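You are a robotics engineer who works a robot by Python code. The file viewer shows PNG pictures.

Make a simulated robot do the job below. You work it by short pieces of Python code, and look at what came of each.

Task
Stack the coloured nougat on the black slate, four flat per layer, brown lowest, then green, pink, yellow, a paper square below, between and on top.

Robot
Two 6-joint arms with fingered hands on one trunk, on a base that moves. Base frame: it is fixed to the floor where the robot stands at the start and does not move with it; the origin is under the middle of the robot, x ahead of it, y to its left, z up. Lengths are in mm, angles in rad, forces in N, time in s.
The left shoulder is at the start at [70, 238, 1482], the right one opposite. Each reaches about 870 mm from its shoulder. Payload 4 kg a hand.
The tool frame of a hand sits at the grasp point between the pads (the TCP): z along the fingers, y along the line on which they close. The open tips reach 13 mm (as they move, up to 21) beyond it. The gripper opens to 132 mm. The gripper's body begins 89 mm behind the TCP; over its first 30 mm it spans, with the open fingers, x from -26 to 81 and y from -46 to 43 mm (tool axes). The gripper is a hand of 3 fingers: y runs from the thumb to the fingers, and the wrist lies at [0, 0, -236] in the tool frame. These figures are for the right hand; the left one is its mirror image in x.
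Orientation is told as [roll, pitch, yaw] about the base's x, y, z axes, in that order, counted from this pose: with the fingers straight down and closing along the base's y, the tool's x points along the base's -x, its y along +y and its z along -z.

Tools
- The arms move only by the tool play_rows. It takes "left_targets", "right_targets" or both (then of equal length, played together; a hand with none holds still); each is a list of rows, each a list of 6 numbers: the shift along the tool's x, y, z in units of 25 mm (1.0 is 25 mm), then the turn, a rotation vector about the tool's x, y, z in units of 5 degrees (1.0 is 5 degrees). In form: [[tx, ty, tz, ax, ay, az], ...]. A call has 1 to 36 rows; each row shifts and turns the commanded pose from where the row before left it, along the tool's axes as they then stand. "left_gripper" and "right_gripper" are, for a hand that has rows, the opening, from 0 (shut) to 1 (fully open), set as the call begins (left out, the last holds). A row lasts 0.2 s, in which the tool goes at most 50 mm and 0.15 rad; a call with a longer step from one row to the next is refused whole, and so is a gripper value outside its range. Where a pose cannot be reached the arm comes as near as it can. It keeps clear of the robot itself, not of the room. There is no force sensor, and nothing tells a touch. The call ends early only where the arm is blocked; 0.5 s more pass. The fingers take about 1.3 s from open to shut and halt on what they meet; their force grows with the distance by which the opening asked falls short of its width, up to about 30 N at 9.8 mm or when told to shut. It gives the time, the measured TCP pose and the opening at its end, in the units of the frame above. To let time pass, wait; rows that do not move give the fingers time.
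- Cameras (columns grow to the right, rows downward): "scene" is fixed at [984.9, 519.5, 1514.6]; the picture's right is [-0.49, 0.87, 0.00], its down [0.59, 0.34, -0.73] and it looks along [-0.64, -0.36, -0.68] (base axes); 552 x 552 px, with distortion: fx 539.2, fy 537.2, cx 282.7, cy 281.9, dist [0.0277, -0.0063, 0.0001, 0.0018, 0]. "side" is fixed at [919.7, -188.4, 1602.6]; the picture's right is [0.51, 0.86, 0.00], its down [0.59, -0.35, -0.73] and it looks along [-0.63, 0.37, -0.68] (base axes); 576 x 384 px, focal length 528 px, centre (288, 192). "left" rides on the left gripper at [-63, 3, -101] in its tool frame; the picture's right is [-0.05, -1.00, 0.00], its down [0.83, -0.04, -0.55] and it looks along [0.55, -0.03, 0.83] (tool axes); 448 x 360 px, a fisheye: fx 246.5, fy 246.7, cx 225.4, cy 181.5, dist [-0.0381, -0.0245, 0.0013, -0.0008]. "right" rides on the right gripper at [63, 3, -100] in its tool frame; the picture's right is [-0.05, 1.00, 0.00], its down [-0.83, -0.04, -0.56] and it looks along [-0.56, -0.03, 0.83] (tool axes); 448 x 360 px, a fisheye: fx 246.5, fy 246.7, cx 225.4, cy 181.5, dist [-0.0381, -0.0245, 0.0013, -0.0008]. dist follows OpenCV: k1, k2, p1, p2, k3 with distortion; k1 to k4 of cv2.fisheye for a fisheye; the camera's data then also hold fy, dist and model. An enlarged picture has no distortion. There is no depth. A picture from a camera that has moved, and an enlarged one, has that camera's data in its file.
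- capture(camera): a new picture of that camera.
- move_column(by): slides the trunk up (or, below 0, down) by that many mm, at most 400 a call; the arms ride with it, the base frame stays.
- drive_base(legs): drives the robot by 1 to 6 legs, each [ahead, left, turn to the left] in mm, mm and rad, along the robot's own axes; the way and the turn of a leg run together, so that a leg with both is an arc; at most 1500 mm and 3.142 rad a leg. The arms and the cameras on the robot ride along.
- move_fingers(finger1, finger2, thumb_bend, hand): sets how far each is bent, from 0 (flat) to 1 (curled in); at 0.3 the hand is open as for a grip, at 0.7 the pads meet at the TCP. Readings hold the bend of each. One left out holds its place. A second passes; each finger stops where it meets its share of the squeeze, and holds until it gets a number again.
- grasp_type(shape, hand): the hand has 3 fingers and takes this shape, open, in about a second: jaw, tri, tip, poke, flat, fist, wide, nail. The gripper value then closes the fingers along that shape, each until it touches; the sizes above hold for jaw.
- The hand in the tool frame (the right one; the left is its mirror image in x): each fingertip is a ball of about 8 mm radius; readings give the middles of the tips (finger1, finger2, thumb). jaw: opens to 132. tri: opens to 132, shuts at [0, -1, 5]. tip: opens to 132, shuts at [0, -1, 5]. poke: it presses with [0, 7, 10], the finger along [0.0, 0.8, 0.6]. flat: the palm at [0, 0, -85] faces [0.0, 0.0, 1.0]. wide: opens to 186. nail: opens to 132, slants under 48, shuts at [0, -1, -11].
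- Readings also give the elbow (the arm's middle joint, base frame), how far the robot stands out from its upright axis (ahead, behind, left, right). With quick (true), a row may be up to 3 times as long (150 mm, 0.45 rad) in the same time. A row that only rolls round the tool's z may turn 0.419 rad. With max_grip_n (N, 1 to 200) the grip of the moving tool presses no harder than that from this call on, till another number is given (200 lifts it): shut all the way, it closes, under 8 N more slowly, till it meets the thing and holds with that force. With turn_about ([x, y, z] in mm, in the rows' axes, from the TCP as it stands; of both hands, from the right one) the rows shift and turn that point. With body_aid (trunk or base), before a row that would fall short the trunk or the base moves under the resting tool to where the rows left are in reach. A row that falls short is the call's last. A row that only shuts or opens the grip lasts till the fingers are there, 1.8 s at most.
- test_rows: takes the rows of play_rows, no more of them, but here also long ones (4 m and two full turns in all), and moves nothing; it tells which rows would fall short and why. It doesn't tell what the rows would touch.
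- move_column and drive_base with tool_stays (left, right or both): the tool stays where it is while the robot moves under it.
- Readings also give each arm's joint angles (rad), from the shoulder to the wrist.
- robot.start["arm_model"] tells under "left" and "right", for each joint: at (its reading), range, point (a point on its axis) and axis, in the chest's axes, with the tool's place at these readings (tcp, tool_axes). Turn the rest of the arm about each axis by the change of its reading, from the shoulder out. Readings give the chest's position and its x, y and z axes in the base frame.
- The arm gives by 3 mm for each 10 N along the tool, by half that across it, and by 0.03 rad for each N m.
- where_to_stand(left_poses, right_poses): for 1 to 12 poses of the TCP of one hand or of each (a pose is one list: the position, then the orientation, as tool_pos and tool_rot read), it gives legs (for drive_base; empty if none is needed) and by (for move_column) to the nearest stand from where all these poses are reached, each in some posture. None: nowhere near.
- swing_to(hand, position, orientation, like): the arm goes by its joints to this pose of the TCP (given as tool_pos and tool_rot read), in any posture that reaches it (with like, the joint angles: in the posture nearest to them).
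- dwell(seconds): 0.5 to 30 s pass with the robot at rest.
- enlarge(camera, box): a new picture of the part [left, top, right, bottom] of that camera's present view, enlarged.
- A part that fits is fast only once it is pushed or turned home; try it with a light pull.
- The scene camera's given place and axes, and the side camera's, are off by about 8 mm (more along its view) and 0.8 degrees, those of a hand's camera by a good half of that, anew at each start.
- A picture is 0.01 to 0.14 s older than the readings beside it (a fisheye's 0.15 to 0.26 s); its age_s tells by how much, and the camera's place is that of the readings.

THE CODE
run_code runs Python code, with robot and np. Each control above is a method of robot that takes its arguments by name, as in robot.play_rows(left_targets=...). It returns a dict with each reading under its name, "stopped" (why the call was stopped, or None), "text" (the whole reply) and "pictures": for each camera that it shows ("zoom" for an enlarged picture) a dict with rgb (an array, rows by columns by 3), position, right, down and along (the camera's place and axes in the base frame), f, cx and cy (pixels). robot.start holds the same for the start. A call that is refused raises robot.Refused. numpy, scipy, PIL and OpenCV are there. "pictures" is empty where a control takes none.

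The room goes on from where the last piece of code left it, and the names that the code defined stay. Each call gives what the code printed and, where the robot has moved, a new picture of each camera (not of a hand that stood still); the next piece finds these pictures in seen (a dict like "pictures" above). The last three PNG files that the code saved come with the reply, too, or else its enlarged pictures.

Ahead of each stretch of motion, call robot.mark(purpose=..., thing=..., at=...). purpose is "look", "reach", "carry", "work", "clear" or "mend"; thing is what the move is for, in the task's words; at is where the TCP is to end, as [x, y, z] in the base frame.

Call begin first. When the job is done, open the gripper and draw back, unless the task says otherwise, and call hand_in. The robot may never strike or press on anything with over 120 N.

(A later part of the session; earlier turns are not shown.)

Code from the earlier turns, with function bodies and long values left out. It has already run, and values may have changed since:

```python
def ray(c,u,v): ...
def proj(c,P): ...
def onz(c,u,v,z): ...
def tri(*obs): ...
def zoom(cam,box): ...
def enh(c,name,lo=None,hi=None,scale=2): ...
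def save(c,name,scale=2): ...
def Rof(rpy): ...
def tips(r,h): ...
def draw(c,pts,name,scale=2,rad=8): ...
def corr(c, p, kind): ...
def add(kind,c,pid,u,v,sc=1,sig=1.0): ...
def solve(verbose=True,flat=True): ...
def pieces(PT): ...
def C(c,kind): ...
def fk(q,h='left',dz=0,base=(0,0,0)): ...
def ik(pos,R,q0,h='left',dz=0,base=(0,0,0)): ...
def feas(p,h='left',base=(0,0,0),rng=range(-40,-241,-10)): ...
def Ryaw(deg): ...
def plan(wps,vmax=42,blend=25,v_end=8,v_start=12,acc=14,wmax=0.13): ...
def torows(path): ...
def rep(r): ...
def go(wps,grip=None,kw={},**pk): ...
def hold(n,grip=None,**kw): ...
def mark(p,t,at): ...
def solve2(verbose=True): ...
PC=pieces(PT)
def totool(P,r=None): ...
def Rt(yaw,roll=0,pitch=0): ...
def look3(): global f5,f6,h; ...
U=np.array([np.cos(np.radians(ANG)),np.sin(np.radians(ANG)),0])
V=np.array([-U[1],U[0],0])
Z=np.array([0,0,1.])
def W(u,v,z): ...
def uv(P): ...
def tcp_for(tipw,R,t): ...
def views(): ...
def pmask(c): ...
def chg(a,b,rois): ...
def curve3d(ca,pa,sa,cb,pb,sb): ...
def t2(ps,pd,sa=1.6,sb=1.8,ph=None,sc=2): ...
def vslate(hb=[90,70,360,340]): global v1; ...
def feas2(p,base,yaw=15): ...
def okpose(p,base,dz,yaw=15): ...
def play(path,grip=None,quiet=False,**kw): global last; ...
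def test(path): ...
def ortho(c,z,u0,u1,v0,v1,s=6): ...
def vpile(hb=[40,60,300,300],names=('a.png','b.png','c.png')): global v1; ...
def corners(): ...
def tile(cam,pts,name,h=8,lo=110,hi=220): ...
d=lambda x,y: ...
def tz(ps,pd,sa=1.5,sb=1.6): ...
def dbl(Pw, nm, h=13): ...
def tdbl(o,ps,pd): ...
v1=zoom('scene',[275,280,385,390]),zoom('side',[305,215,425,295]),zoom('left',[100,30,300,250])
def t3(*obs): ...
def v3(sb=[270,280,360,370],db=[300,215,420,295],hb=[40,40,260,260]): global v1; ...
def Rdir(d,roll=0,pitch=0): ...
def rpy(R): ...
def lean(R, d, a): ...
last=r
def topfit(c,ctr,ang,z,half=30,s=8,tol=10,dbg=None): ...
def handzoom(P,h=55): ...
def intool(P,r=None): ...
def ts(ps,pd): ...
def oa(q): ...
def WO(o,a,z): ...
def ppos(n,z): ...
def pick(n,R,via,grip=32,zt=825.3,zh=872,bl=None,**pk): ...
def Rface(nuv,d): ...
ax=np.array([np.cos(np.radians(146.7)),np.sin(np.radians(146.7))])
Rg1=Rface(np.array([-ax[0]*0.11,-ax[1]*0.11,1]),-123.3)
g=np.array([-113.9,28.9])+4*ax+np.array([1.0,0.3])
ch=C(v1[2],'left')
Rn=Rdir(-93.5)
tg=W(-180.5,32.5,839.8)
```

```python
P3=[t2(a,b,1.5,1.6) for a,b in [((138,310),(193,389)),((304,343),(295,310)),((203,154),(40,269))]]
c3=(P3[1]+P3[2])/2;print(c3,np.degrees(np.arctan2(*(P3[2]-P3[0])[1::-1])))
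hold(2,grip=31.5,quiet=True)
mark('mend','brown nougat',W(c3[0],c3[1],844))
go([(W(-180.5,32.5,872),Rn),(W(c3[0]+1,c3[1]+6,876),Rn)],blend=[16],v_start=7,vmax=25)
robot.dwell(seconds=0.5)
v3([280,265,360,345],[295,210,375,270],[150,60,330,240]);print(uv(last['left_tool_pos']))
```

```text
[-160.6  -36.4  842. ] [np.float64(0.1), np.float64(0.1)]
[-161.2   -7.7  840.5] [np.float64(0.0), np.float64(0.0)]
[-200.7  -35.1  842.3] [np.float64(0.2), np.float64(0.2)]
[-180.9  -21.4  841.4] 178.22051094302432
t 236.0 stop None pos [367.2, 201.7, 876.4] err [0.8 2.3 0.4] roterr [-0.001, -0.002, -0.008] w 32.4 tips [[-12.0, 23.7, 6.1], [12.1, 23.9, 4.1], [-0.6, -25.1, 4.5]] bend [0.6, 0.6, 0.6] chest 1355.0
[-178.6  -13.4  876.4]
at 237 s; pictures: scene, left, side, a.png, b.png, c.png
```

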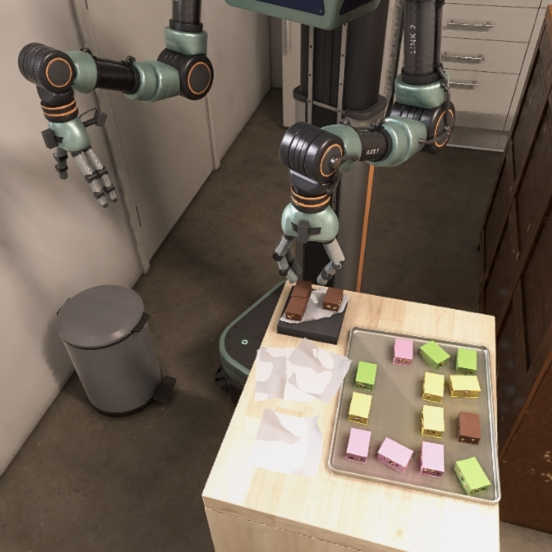

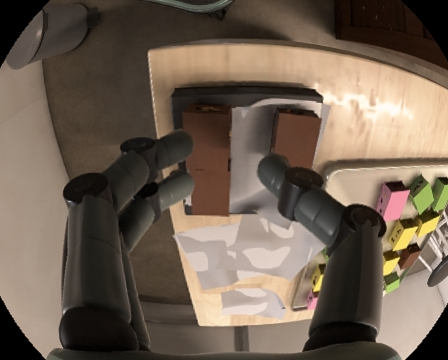

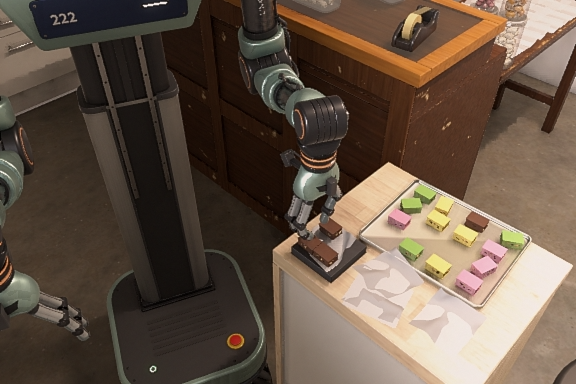

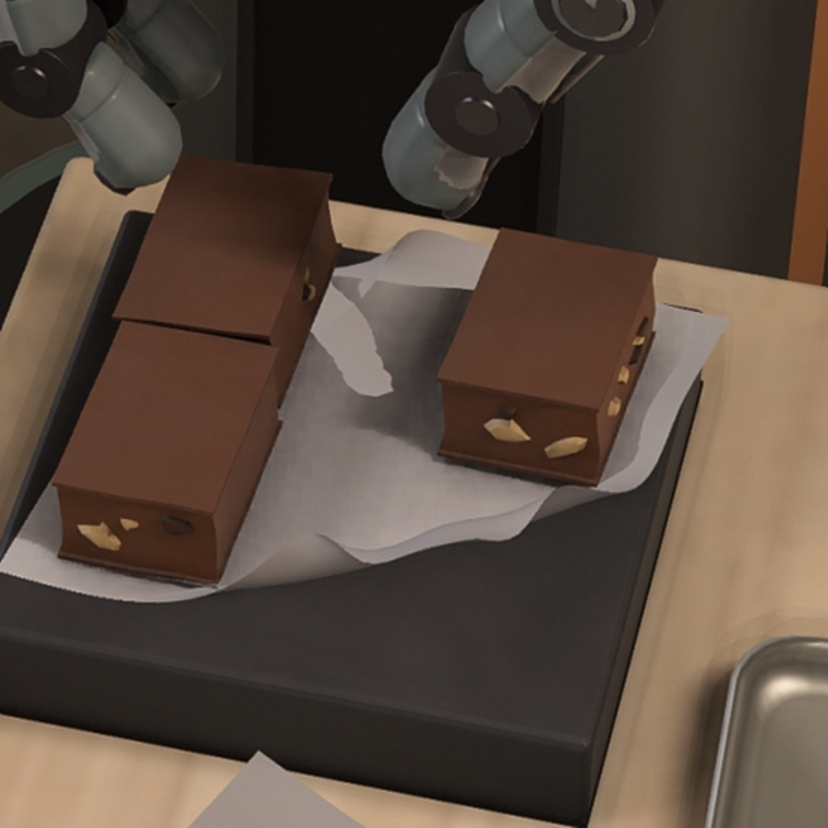

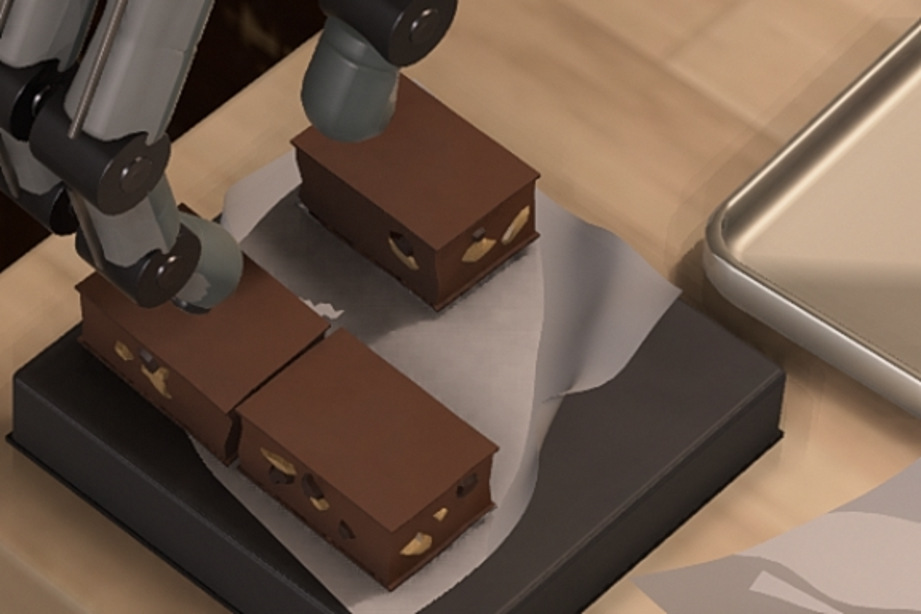

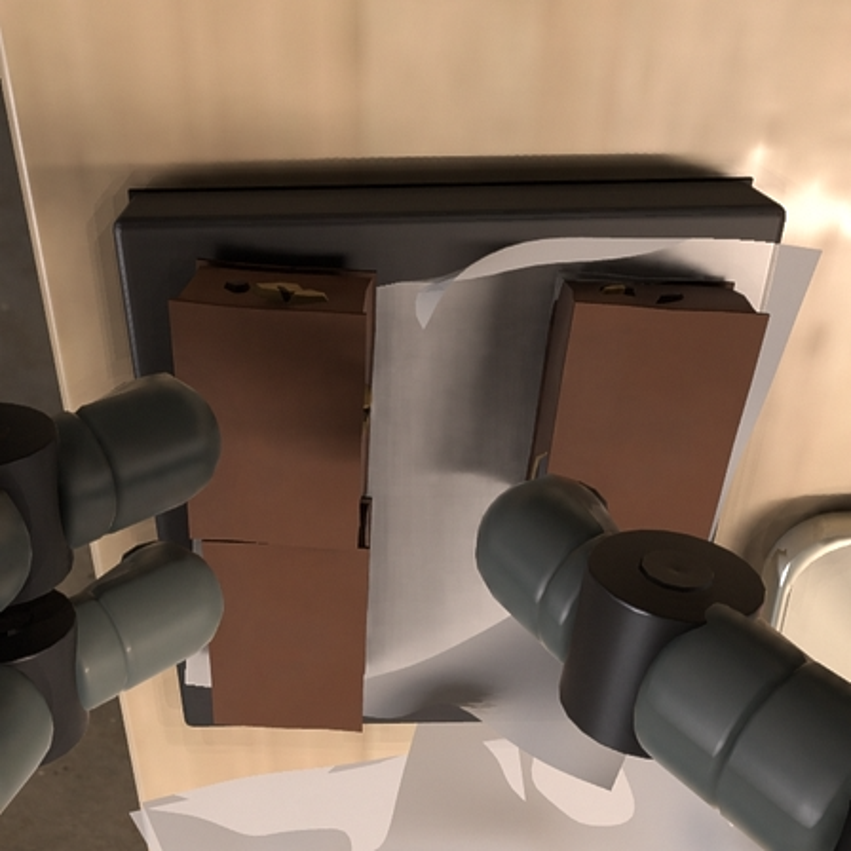

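```python
Q={}
for n,a,b,c in [('P3fr',(113,317),(221,412),(190,538)),('P3fl',(270,337),(331,322),(358,547)),('P3nl',(332,174),None,(368,313)),('P3nr',(183,155),(76,286),(169,300)),('P1fr',(437,378),(439,251),None),('P1fl',(598,409),(541,176),None),('P1nl',(657,257),None,(768,314)),('P1nr',(500,228),(290,141),(577,304)),('P2fl',(214,514),(499,448),(362,731)),('P2fr',(53,483),(391,531),(213,722)),('FL',(533,520),(682,292),(612,791)),('NL',(728,317),None,(823,249)),('kink',(318,535),(550,398),(465,707))]:
    print(n,end=' ');Q[n]=t2(a,b,1.5,1.6,c,1.9)
c3=np.mean([Q[k] for k in ('P3fr','P3fl','P3nl','P3nr')],0);e=(Q['P3nl']+Q['P3nr']-Q['P3fl']-Q['P3fr'])/2;print(c3,e,np.degrees(np.arctan2(e[1],e[0])))
```

```text
P3fr [-159.7  -41.3  840.7] [np.float64(0.9), np.float64(1.5), np.float64(1.1)]
P3fl [-158.7  -13.6  843.6] [np.float64(0.8), np.float64(0.9), np.float64(0.6)]
P3nl [-197.1  -11.7  846.1] [np.float64(0.3), np.float64(0.3)]
P3nr [-199.1  -39.4  842.7] [np.float64(1.0), np.float64(1.1), np.float64(0.8)]
P1fr [-158.7   15.7  840.4] [np.float64(0.1), np.float64(0.1)]
P1fl [-157.1   43.2  841.5] [np.float64(0.2), np.float64(0.2)]
P1nl [-194.6   45.4  842. ] [np.float64(0.7), np.float64(0.7)]
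P1nr [-196.8   17.6  840.7] [np.float64(0.8), np.float64(1.1), np.float64(0.8)]
P2fl [-117.9  -13.3  842. ] [np.float64(0.9), np.float64(0.9), np.float64(0.7)]
P2fr [-119.5  -40.8  840.7] [np.float64(0.9), np.float64(0.9), np.float64(0.7)]
FL [-114.7   34.1  853.4] [np.float64(6.5), np.float64(3.3), np.float64(3.9)]
NL [-199.2   58.1  826.4] [np.float64(0.5), np.float64(0.5)]
kink [-120.5    4.7  839. ] [np.float64(0.4), np.float64(1.1), np.float64(1.2)]
[-178.6  -26.5  843.3] [-38.9   1.9   2.3] 177.16169853853668
at 237 s; pictures: none, as the robot has not moved
```

```python
Rg3=Rface(np.array([0.055,-0.10,1]),-92.8);tg=W(-178.6,-26.8,845.2)
go([(tg-Rg3[:,2]*20+W(0,-0.5,0)-W(0,0,0),Rg3),(tg,Rg3)],blend=8,vmax=16,v_start=7,v_end=4)
hold(2,grip=23,max_grip_n=8)
Rn=Rdir(-93);t3_=W(-134.6,28.5,846)
mark('carry','brown nougat',W(-134.6,28.5,841))
go([(tg+W(-2,0,24)-W(0,0,0),Rg3),(W(-152,22,877),Rn),(W(-135.5,28.5,863),Rn),(t3_,Rn)],blend=[12,14,8],vmax=20,v_start=6,v_end=4)
robot.dwell(seconds=0.5)
v3([280,270,360,350],[295,210,375,270],[80,40,300,260]);print(uv(last['left_tool_pos']))
```

```text
t 237.6 stop None pos [370.0, 188.7, 843.9] err [-0.5 -0.  -1.3] roterr [-0.003, -0.0, -0.004] w 32.4 tips [[-12.0, 23.7, 6.1], [12.1, 23.9, 4.1], [-0.6, -25.1, 4.5]] bend [0.6, 0.6, 0.6] chest 1355.0
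t 238.7 stop None pos [369.9, 188.5, 843.4] err [-0.6 -0.2 -1.8] roterr [-0.002, -0.003, -0.006] w 25.8 tips [[-12.2, 19.0, 5.1], [12.5, 20.4, 4.9], [-0.4, -20.7, 4.2]] bend [0.63, 0.63, 0.62] chest 1354.0
t 240.9 stop None pos [399.7, 255.7, 844.7] err [ 0.6  2.3 -1.3] roterr [0.001, -0.002, -0.008] w 25.1 tips [[-12.2, 19.0, 5.1], [12.5, 20.4, 4.9], [-0.1, -22.0, 4.3]] bend [0.63, 0.63, 0.62] chest 1354.4
[-133.4   30.6  844.7]
at 241 s; pictures: scene, left, side, a.png, b.png, c.png
```

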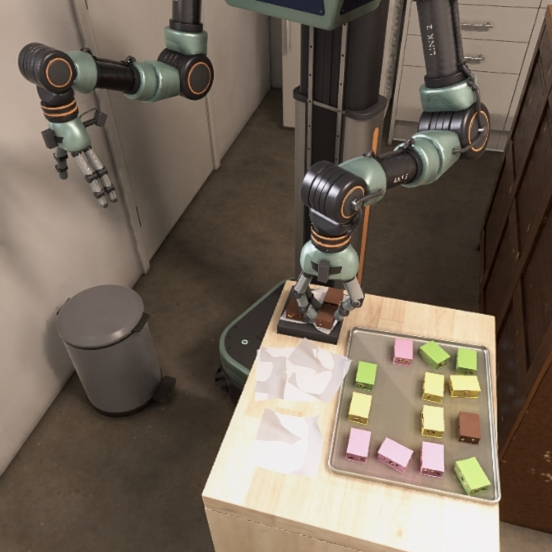

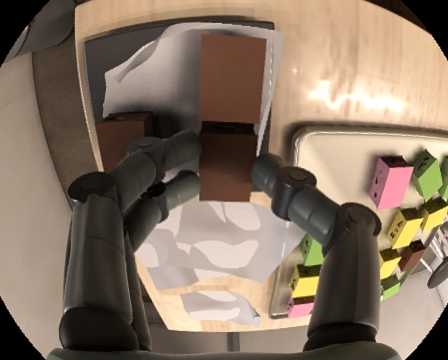

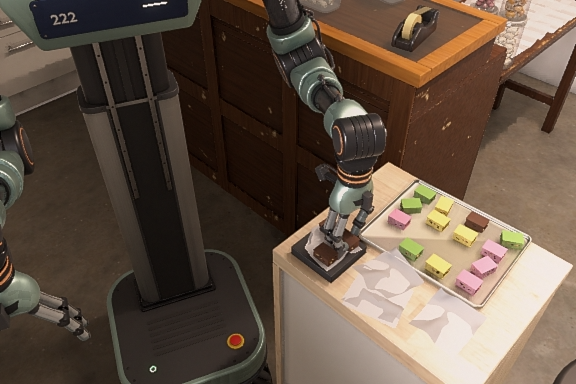

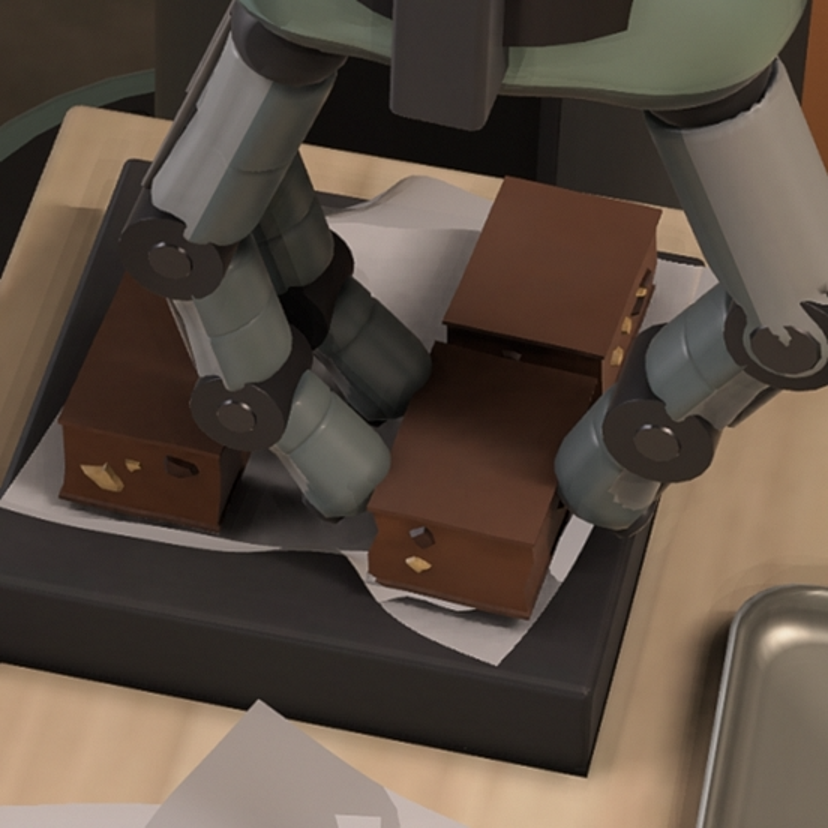

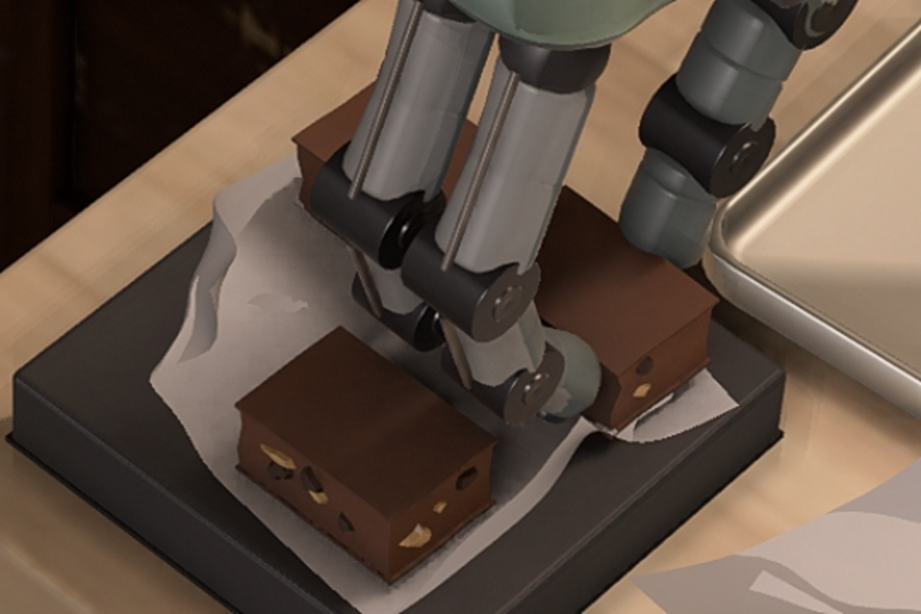

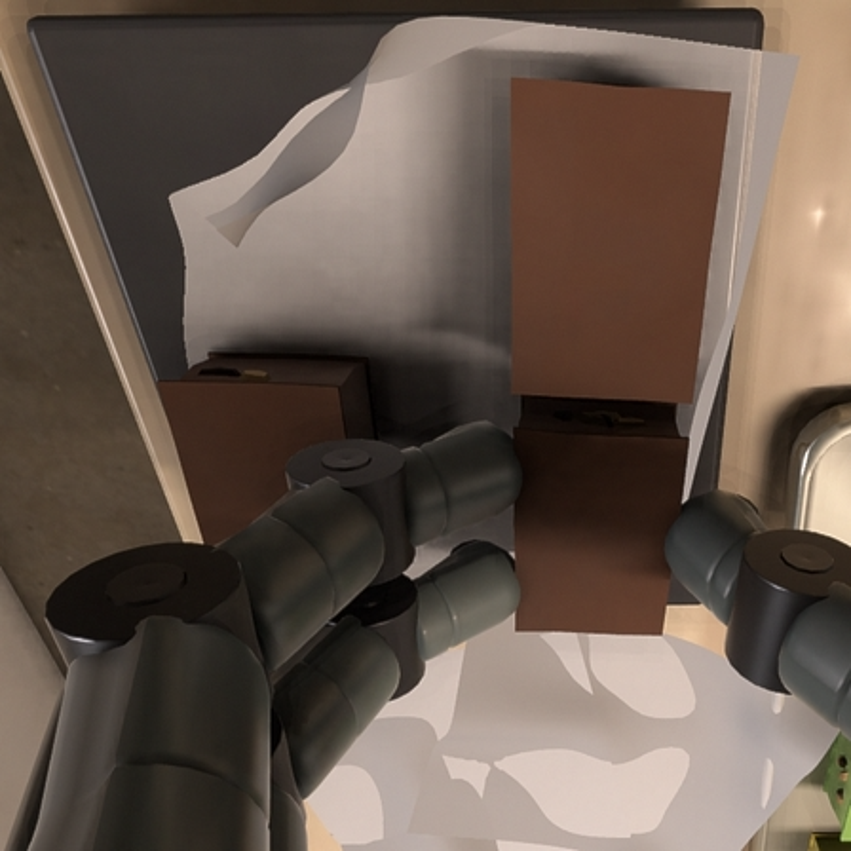

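```python
v3([285,280,325,320],[303,225,339,255],[115,35,215,135])
enh(v1[1],'b.png',80,190,1.6);enh(v1[2],'c.png',80,200,1.9)
```

```text
at 241 s; pictures: a.png, b.png, c.png
```

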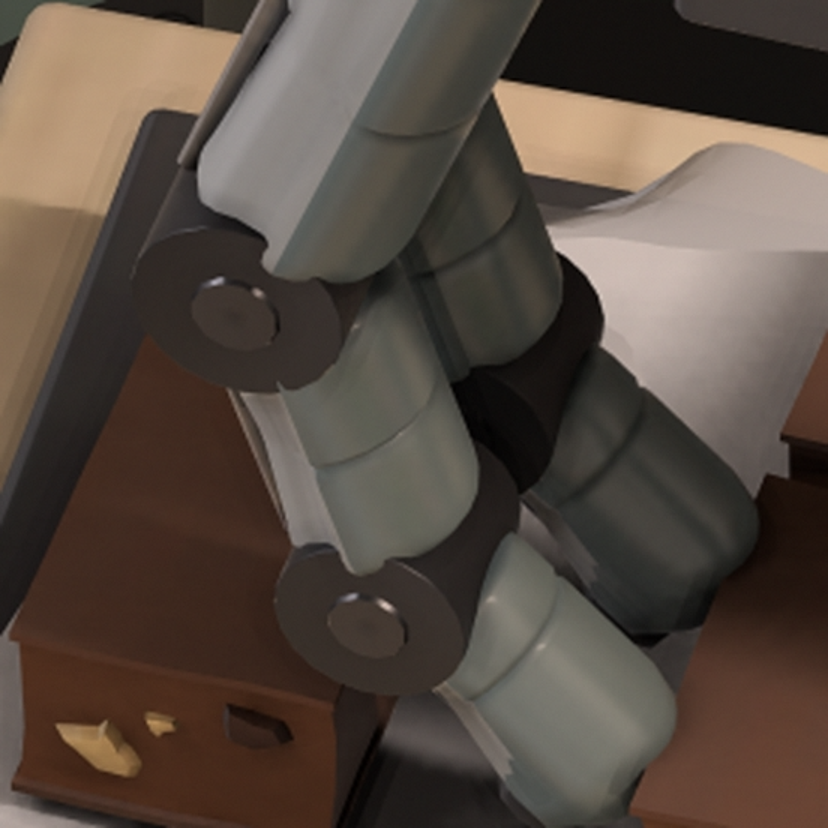

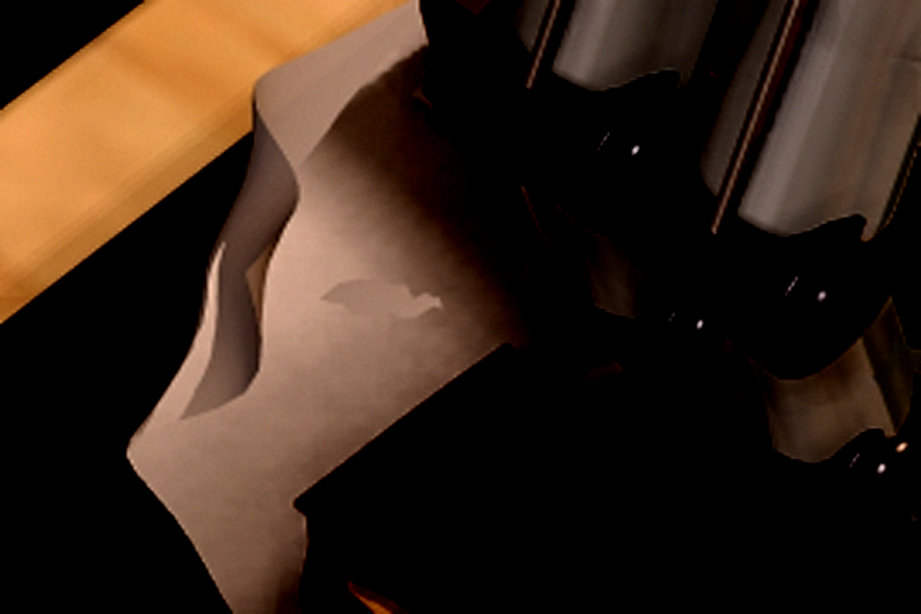

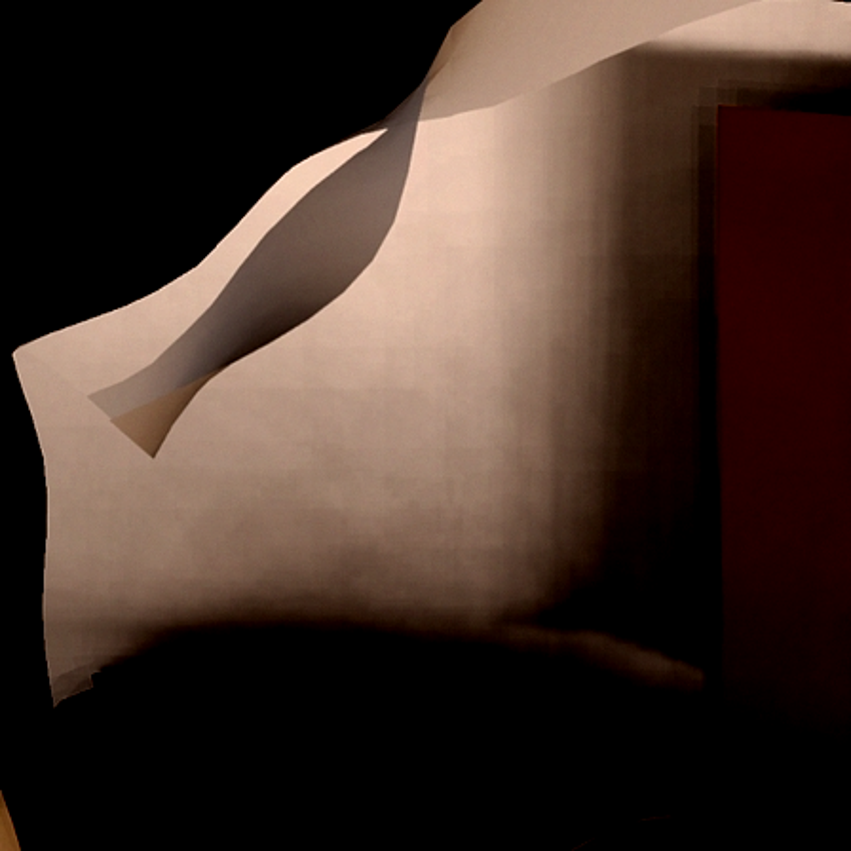

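```python
for n,b,c in [('foldR',(128,450),(15,352)),('tip',(245,270),(153,457)),('tip2',(262,258),(153,457)),('a',(181,418),(88,398)),('b',(298,190),(395,222)),('peak',(255,95),(450,28)),('c',(222,243),(385,128)),('d',(255,380),(112,420))]:
    print(n,end=' ');t2(None,b,1.5,1.6,c,1.9)
ch=C(v1[2],'left')
for p in [(15,352),(200,265),(295,165),(385,128),(50,700),(45,460),(88,398),(153,457),(300,320),(395,222)]: print(p,uv(onz(ch,p[0]/1.9,p[1]/1.9,823)))
```

```text
foldR [-183.8  -35.3  824.9] [np.float64(0.6), np.float64(0.6)]
tip [-180.6  -21.1  841. ] [np.float64(2.2), np.float64(2.2)]
tip2 [-180.2  -20.1  842.4] [np.float64(1.6), np.float64(1.6)]
a [-181.4  -30.1  827.1] [np.float64(1.0), np.float64(1.0)]
b [-191.5   -4.2  831. ] [np.float64(0.2), np.float64(0.2)]
peak [-202.     1.3  831.9] [np.float64(0.5), np.float64(0.5)]
c [-197.4   -7.   820.7] [np.float64(1.0), np.float64(1.0)]
d [-178.9  -25.6  831.6] [np.float64(0.9), np.float64(0.9)]
(15, 352) [-183.1  -35.9  823. ]
(200, 265) [-188.5  -20.8  823. ]
(295, 165) [-194.5  -12.6  823. ]
(385, 128) [-196.6   -5.9  823. ]
(50, 700) [-157.2  -41.8  823. ]
(45, 460) [-175.8  -36.1  823. ]
(88, 398) [-180.   -31.5  823. ]
(153, 457) [-175.9  -27.8  823. ]
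(300, 320) [-185.   -14.4  823. ]
(395, 222) [-191.1   -6.3  823. ]
at 241 s; pictures: none, as the robot has not moved
```

```python
go([(W(-135.6,26.5,841.0),Rn)],vmax=5,v_start=4,v_end=3)
hold(2,grip=32,quiet=True)
Rk=Rt(PC['r2c3']['ang']-180)
mark('reach','brown nougat',ppos('r2c3',825.3))
path=plan([(W(-135.6,27,878),Rn),(ppos('r2c3',872),Rk),(ppos('r2c3',825.3),Rk)],blend=[20,20]);print(test(path)[:200])
```

```text
t 242.0 stop None pos [399.8, 252.8, 840.9] err [ 1.2  1.6 -0.1] roterr [0.003, -0.004, -0.008] w 25.3 tips [[-11.8, 18.6, 5.1], [12.5, 20.4, 4.9], [-0.1, -22.0, 4.3]] bend [0.63, 0.63, 0.62] chest 1354.4
every row is in reach
left fingertips at the last pose, as now bent (base frame): [[479.0, 496.0, 820.0], [502.0, 503.0, 820.0], [476.0, 544.0, 821.0]]
at 243 s; pictures: scene, left, side
```

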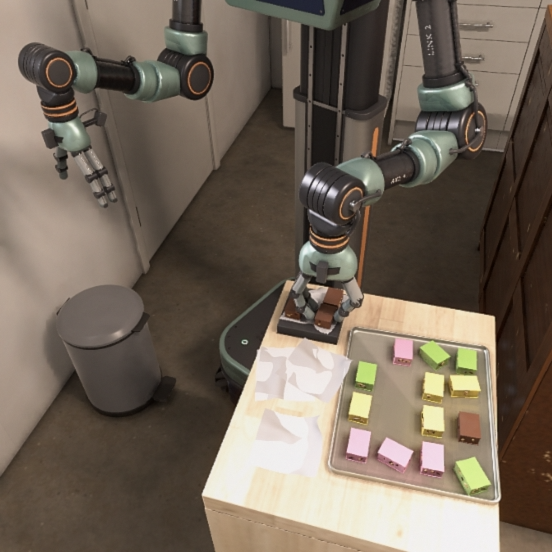

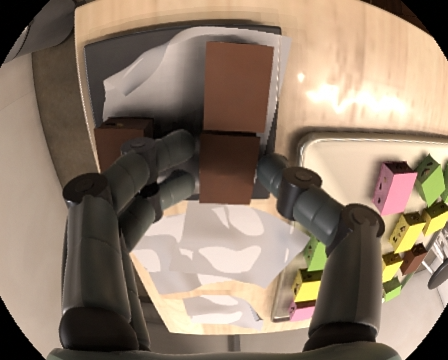

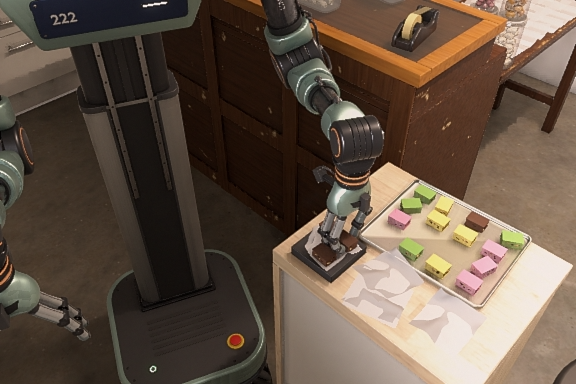

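```python
pick('r2c3',Rk,[(W(-135.6,27,880),Rn)],grip=32,bl=[20]);print(last['left_gripper_width'])
v3([280,270,360,350],[298,215,378,275],[140,70,310,240])
```

```text
t 247.3 stop None pos [482.4, 522.7, 826.9] err [0.1 1.2 1.6] roterr [-0.002, -0.003, -0.003] w 32.4 tips [[-12.0, 24.5, 5.0], [11.5, 23.9, 4.9], [0.3, -24.4, 3.7]] bend [0.61, 0.61, 0.6] chest 1355.6
w ['left_gripper_width', 'right_gripper_width'] [ 14.5 267.7 826.7]
25.0
at 249 s; pictures: scene, left, side, a.png, b.png, c.png
```

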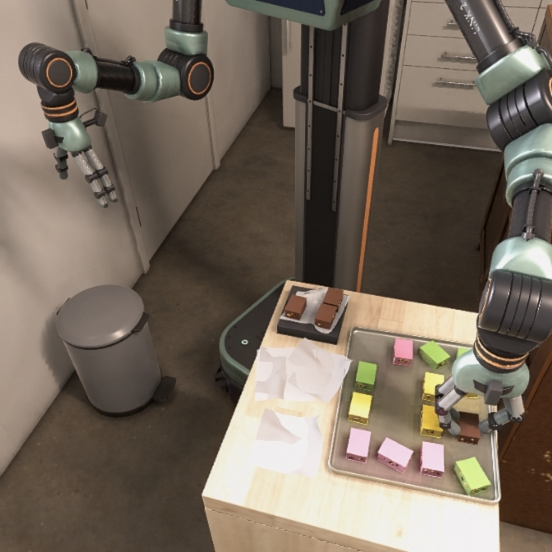

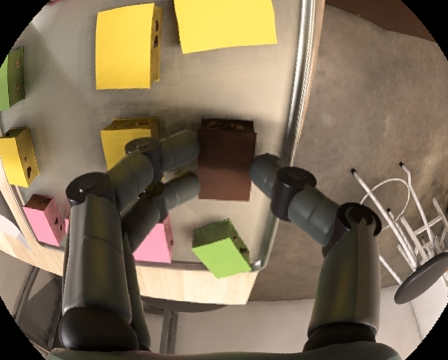

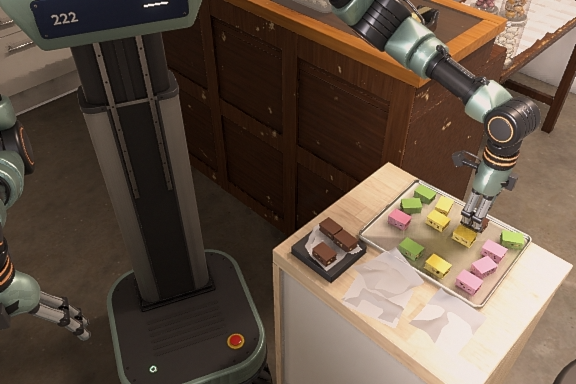

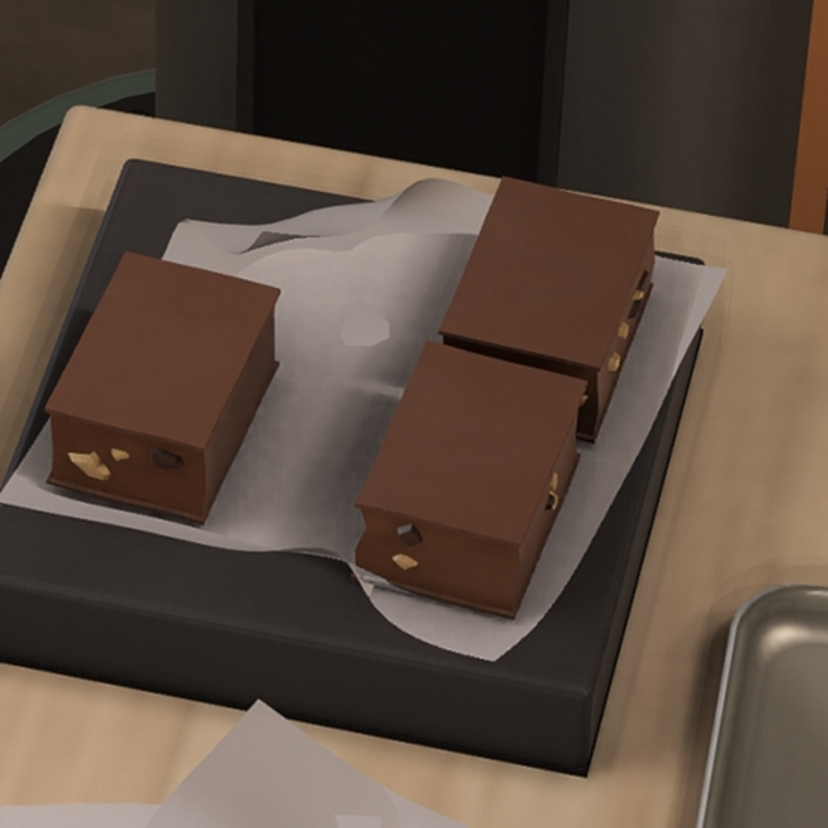

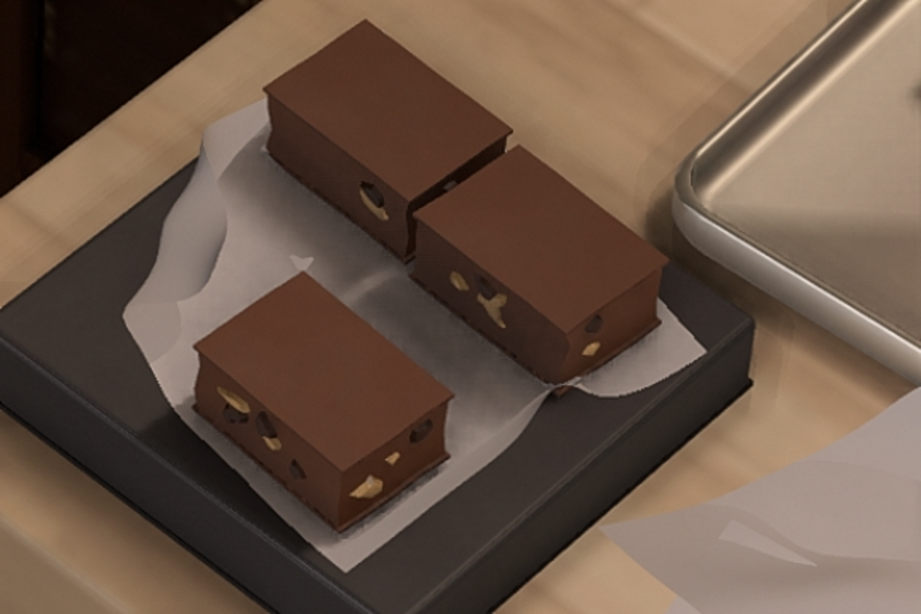

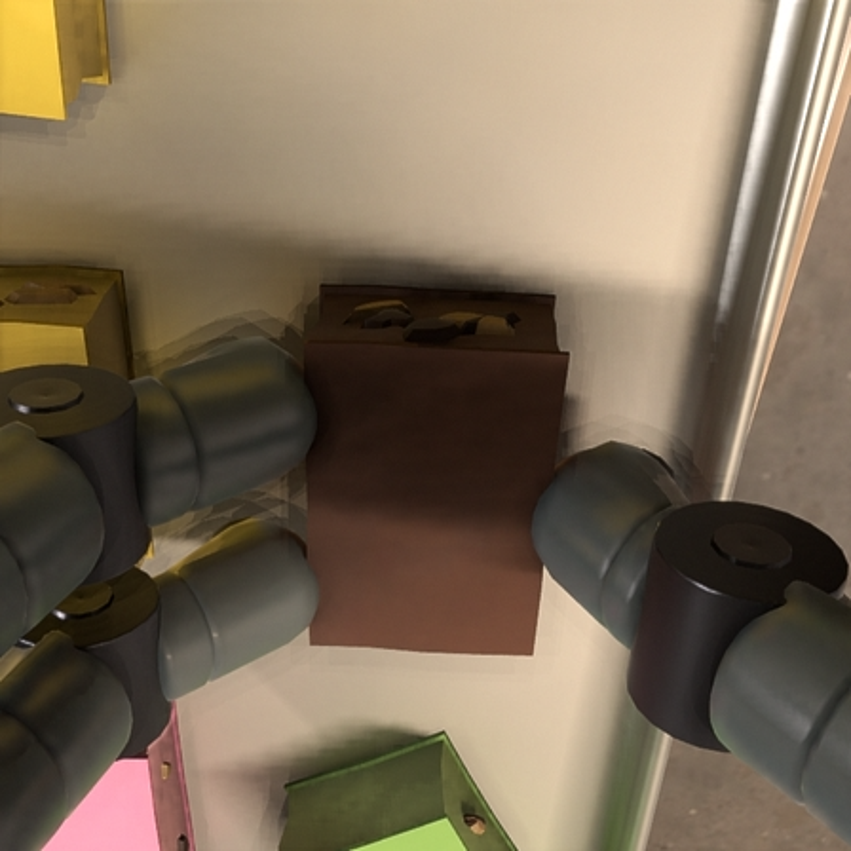

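```python
Q={}
for n,a,b in [('P2fr',(46,411),(343,473)),('P2fl',(204,448),(454,395)),('P2nl',(280,290),(304,271)),('P2nr',(127,253),(193,346)),('P1fr',(440,332),(410,204)),('P1fl',(599,365),(513,131)),('P1nl',(659,211),(365,19)),('P1nr',(502,178),(263,90)),('P3fr',(356,505),(565,332)),('P3fl',(520,543),(669,261)),('P3nl',(587,380),(519,145)),('P3nr',(427,342),(413,214)),('FL',(495,660),(707,351)),('foldR',(178,221),(122,317))]:
    print(n,end=' ');Q[n]=t2(a,b,1.5,1.6)
v3([292,283,328,305],[305,226,335,250],[140,70,310,240])
enh(v1[0],'a.png',60,190,1.5);enh(v1[1],'b.png',80,190,1.6)
```

```text
P2fr [-123.4  -42.4  840.5] [np.float64(0.0), np.float64(0.0)]
P2fl [-120.9  -15.   841.2] [np.float64(0.1), np.float64(0.1)]
P2nl [-160.5  -11.6  840.7] [np.float64(0.1), np.float64(0.1)]
P2nr [-163.2  -39.   840. ] [np.float64(0.0), np.float64(0.0)]
P1fr [-158.6   16.2  839.1] [np.float64(0.2), np.float64(0.2)]
P1fl [-156.5   43.5  840.1] [np.float64(0.3), np.float64(0.3)]
P1nl [-196.4   46.2  839.4] [np.float64(0.0), np.float64(0.0)]
P1nr [-198.1   18.5  839. ] [np.float64(0.1), np.float64(0.1)]
P3fr [-116.7   11.7  839.6] [np.float64(0.3), np.float64(0.3)]
P3fl [-114.5   39.   839.7] [np.float64(0.2), np.float64(0.2)]
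P3nl [-153.8   42.1  839.1] [np.float64(0.2), np.float64(0.2)]
P3nr [-156.4   14.6  838.9] [np.float64(0.1), np.float64(0.1)]
FL [-102.8   38.1  824.2] [np.float64(0.0), np.float64(0.0)]
foldR [-184.1  -35.6  828.5] [np.float64(0.3), np.float64(0.3)]
at 249 s; pictures: c.png, a.png, b.png
```

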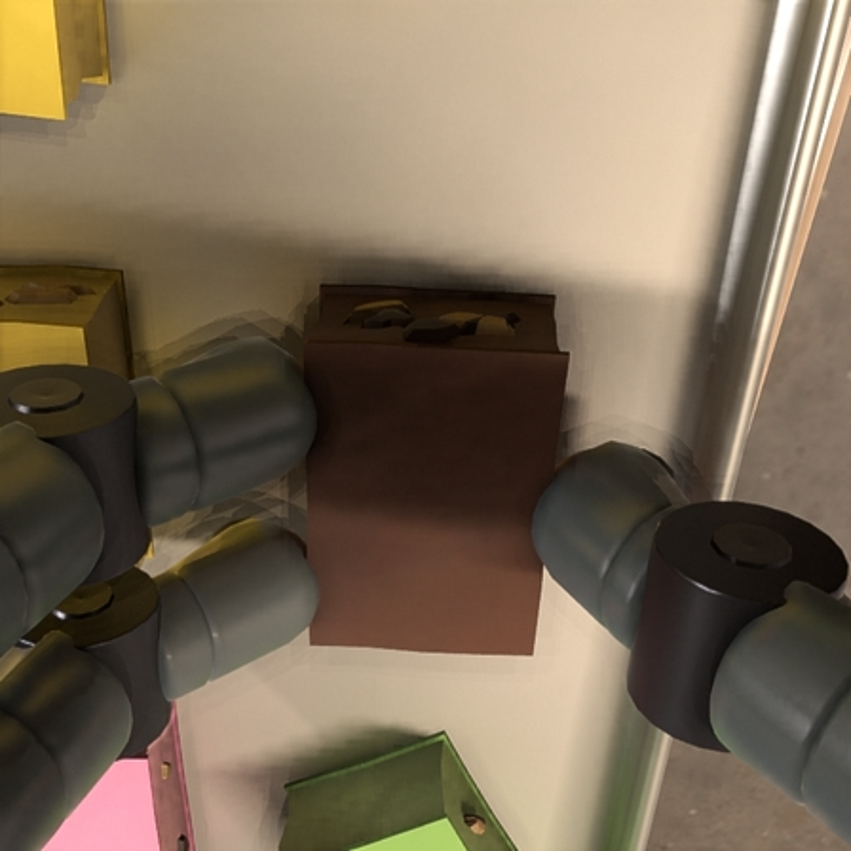

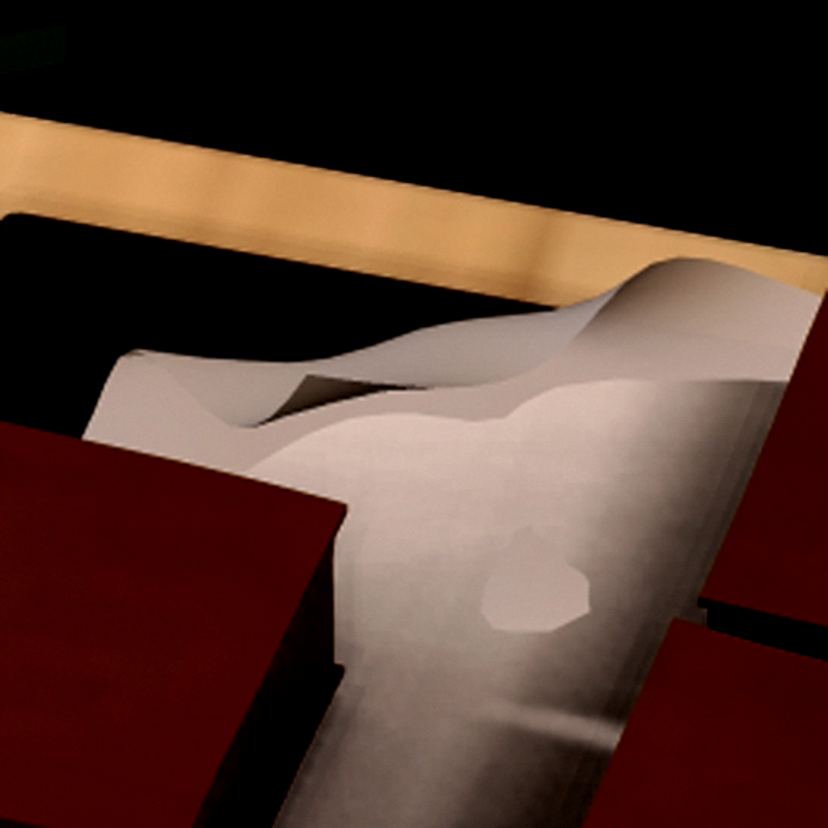

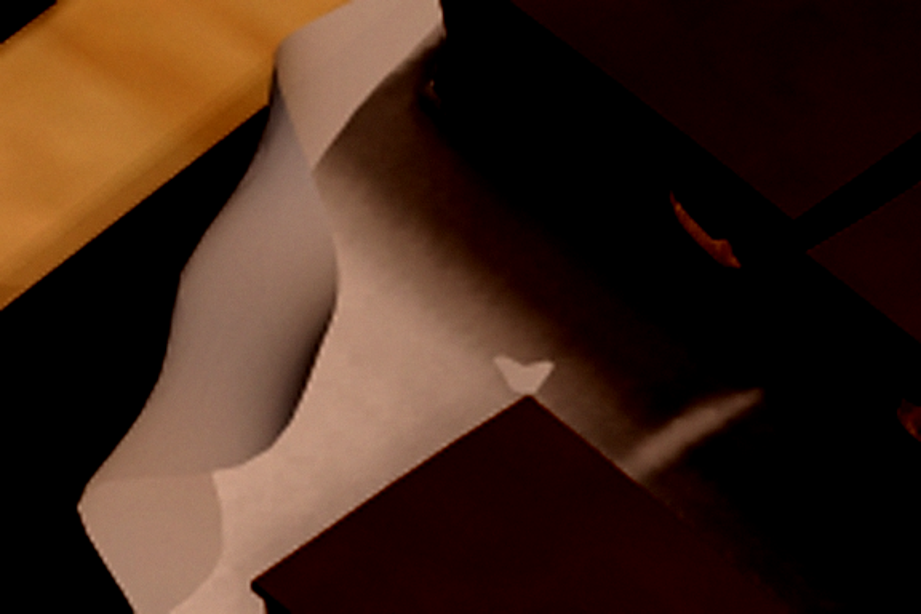

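```python
for n,a,b in [('tip',(308,375),(335,305)),('tipb',(308,375),(325,335)),('tipc',(308,375),(338,285)),('belly',(250,427),(240,467)),('belly2',(270,420),(280,440)),('e1',(430,388),(335,250)),('e2',(520,377),(315,175)),('peak',(670,258),(278,50)),('foldR',(130,352),(80,505)),('foldM',(430,325),(182,272))]:
    print(n,end=' ');t2(a,b,1.5,1.6)
cs=C(v1[0],'scene');cd=C(v1[1],'side')
for z in (828,832,836,840,844): P=onz(cs,308/1.5,375/1.5,z);print(uv(P),proj(cd,np.array([P]))[0]*1.6)
```

```text
tip [-174.5  -17.2  841.9] [np.float64(1.6), np.float64(1.6)]
tipb [-175.2  -17.8  839.9] [np.float64(0.7), np.float64(0.7)]
tipc [-174.3  -16.8  843. ] [np.float64(2.3), np.float64(2.3)]
belly [-178.4  -23.6  828.6] [np.float64(0.4), np.float64(0.4)]
belly2 [-176.3  -21.6  831.8] [np.float64(0.4), np.float64(0.4)]
e1 [-181.5   -9.1  835.9] [np.float64(1.7), np.float64(1.7)]
e2 [-188.6   -3.2  833. ] [np.float64(2.6), np.float64(2.6)]
peak [-200.8    5.   834.1] [np.float64(0.7), np.float64(0.7)]
foldR [-184.4  -34.7  828.4] [np.float64(0.3), np.float64(0.3)]
foldM [-194.2  -12.7  828.3] [np.float64(0.4), np.float64(0.4)]
[-186.3  -20.7  828. ] [187.8 391.2]
[-182.2  -19.8  832. ] [236.9 377.7]
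[-178.2  -18.9  836. ] [286.3 364.1]
[-174.2  -17.9  840. ] [336.2 350.3]
[-170.2  -17.   844. ] [386.5 336.4]
at 249 s; pictures: none, as the robot has not moved
```

```python
for th in (25,35):
    Rq=Rface(np.array([-np.tan(np.radians(th)),0,1]),-95)
    e=np.array([-20,0,21.0]);pts=[tcp_for(W(u,-22,z),Rq,e) for u,z in [(-168,850),(-172,834),(-184,826),(-200,827)]]
    path=plan([(ppos('r2c3',872),Rk),(W(-130,30,895),Rdir(-95))]+[(p,Rq) for p in pts],blend=10);print(th,len(path),[uv(p) for p in pts],test(path)[:400])
Rf=Rdir(-130);tt=np.array([0,-33.5,5])
pts=[tcp_for(W(*q),Rf,tt) for q in [(-168,-1,870),(-168,-1,832),(-174,-12,832),(-182,-18,838),(-192,-24,843),(-203,-29,838),(-205,-30,831)]]
path=plan([(ppos('r2c3',872),Rk)]+[(p,Rf) for p in pts],blend=5);print(test(path)[:400])
```

```text
25 17 [array([-158.8,  -23.6,  877.5]), array([-162.8,  -23.6,  861.5]), array([-174.8,  -23.6,  853.5]), array([-190.8,  -23.6,  854.5])] left hand would fall short: row 16, 17 (row 16: the arm would meet the robot's body; short by 14.0 mm and 0.0 rad; the last pose is in reach with the trunk moved by 100.0 mm; with body_aid the robot looks for a place from which the rows are in reach)
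left fingertips at the last pose, as now bent (base frame): [[352.0, 168.0, 843.0], [374.0, 172.0, 853.0], [355.0, 210.0, 851.0]]
35 18 [array([-163.7,  -23.4,  878.6]), array([-167.7,  -23.4,  862.6]), array([-179.7,  -23.4,  854.6]), array([-195.7,  -23.4,  855.6])] left hand would fall short: row 15, 16, 17, 18 (row 15: the arm would meet the robot's body; short by 6.0 mm and 0.07 rad; no clear posture reaches the last pose from here; it does with the base -71.0 mm ahead and -71.0 to the left; it does with the tool turned by [-0.122, -0.209, -0.122] rad about the base axes; with body_aid the robot looks for a place from which the rows are in reach)
left fing
left hand would fall short: row 19 (row 19: the arm would meet the robot's body; short by 10.0 mm and 0.0 rad; the last pose is in reach with the trunk moved by 50.0 mm; with body_aid the robot looks for a place from which the rows are in reach)
left fingertips at the last pose, as now bent (base frame): [[312.0, 136.0, 830.0], [333.0, 126.0, 830.0], [340.0, 168.0, 831.0]]
at 249 s; pictures: scene, side
```

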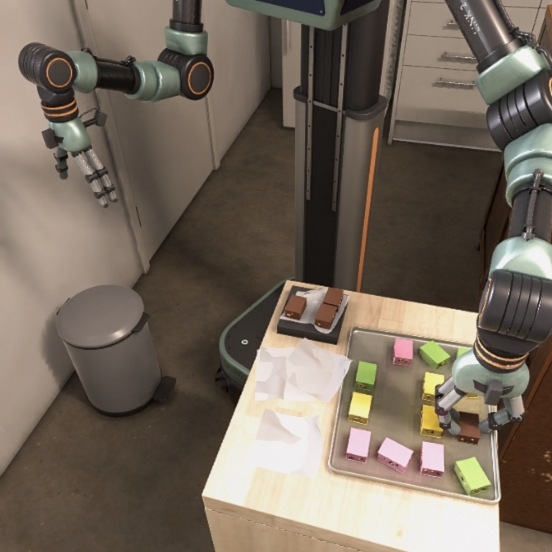

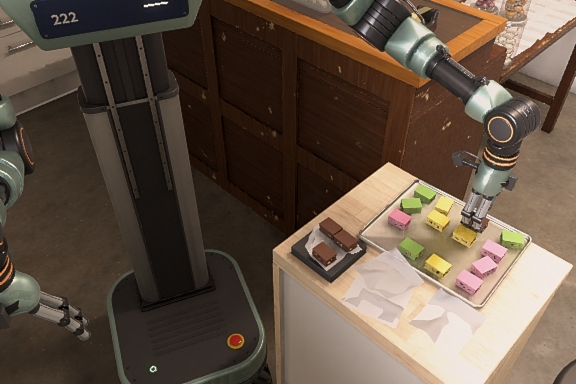

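```python
Rf=Rdir(-132,-8);tt=np.array([0,-31,4.6])
fl=[(-168,-2,872),(-168,-2,831.6),(-173,-8.5,831.2),(-179,-13.5,833),(-184.4,-16.4,839),(-191.5,-20,841),(-199.5,-24.5,837.5),(-202.5,-26.5,830.6)]
pts=[tcp_for(W(*q),Rf,tt) for q in fl]
path=plan([(ppos('r2c3',872),Rk)]+[(p,Rf) for p in pts],blend=5);print(test(path)[:300])
if 'every row' in test(path):
    mark('mend','paper square',pts[1])
    hold(2,grip=32,quiet=True)
    go([(ppos('r2c3',876),Rk),(W(-130,45,888),Rdir(-120,-5)),(pts[0],Rf)],blend=[20,40],v_start=7,v_end=10,kw=dict(quiet=True))
    go([(tcp_for(W(-168,-2,846),Rf,tt),Rf)],grip=45,vmax=14,v_start=10,v_end=5)
    robot.dwell(seconds=0.5)
    v3([280,265,360,345],[295,210,375,270],[190,70,350,230]);print(uv(last['left_tool_pos']),[uv(t) for t in tips(last,'left')])
```

```text
every row is in reach
left fingertips at the last pose, as now bent (base frame): [[313.0, 144.0, 836.0], [334.0, 133.0, 836.0], [343.0, 175.0, 832.0]]
t 253.8 stop None pos [360.3, 190.3, 854.2] err [-0.4  1.6 -0.7] roterr [-0.003, 0.002, -0.003] w 44.8 tips [[-11.9, 29.9, 4.8], [11.3, 31.4, 5.3], [-0.4, -31.0, 3.8]] bend [0.57, 0.56, 0.56] chest 1356.0
[-188.1  -22.7  854.2] [array([-217.3,  -37.1,  853.7]), array([-201.1,  -53.9,  853.4]), array([-168.2,   -0.1,  846. ])]
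at 254 s; pictures: scene, left, side, a.png, b.png, c.png
```

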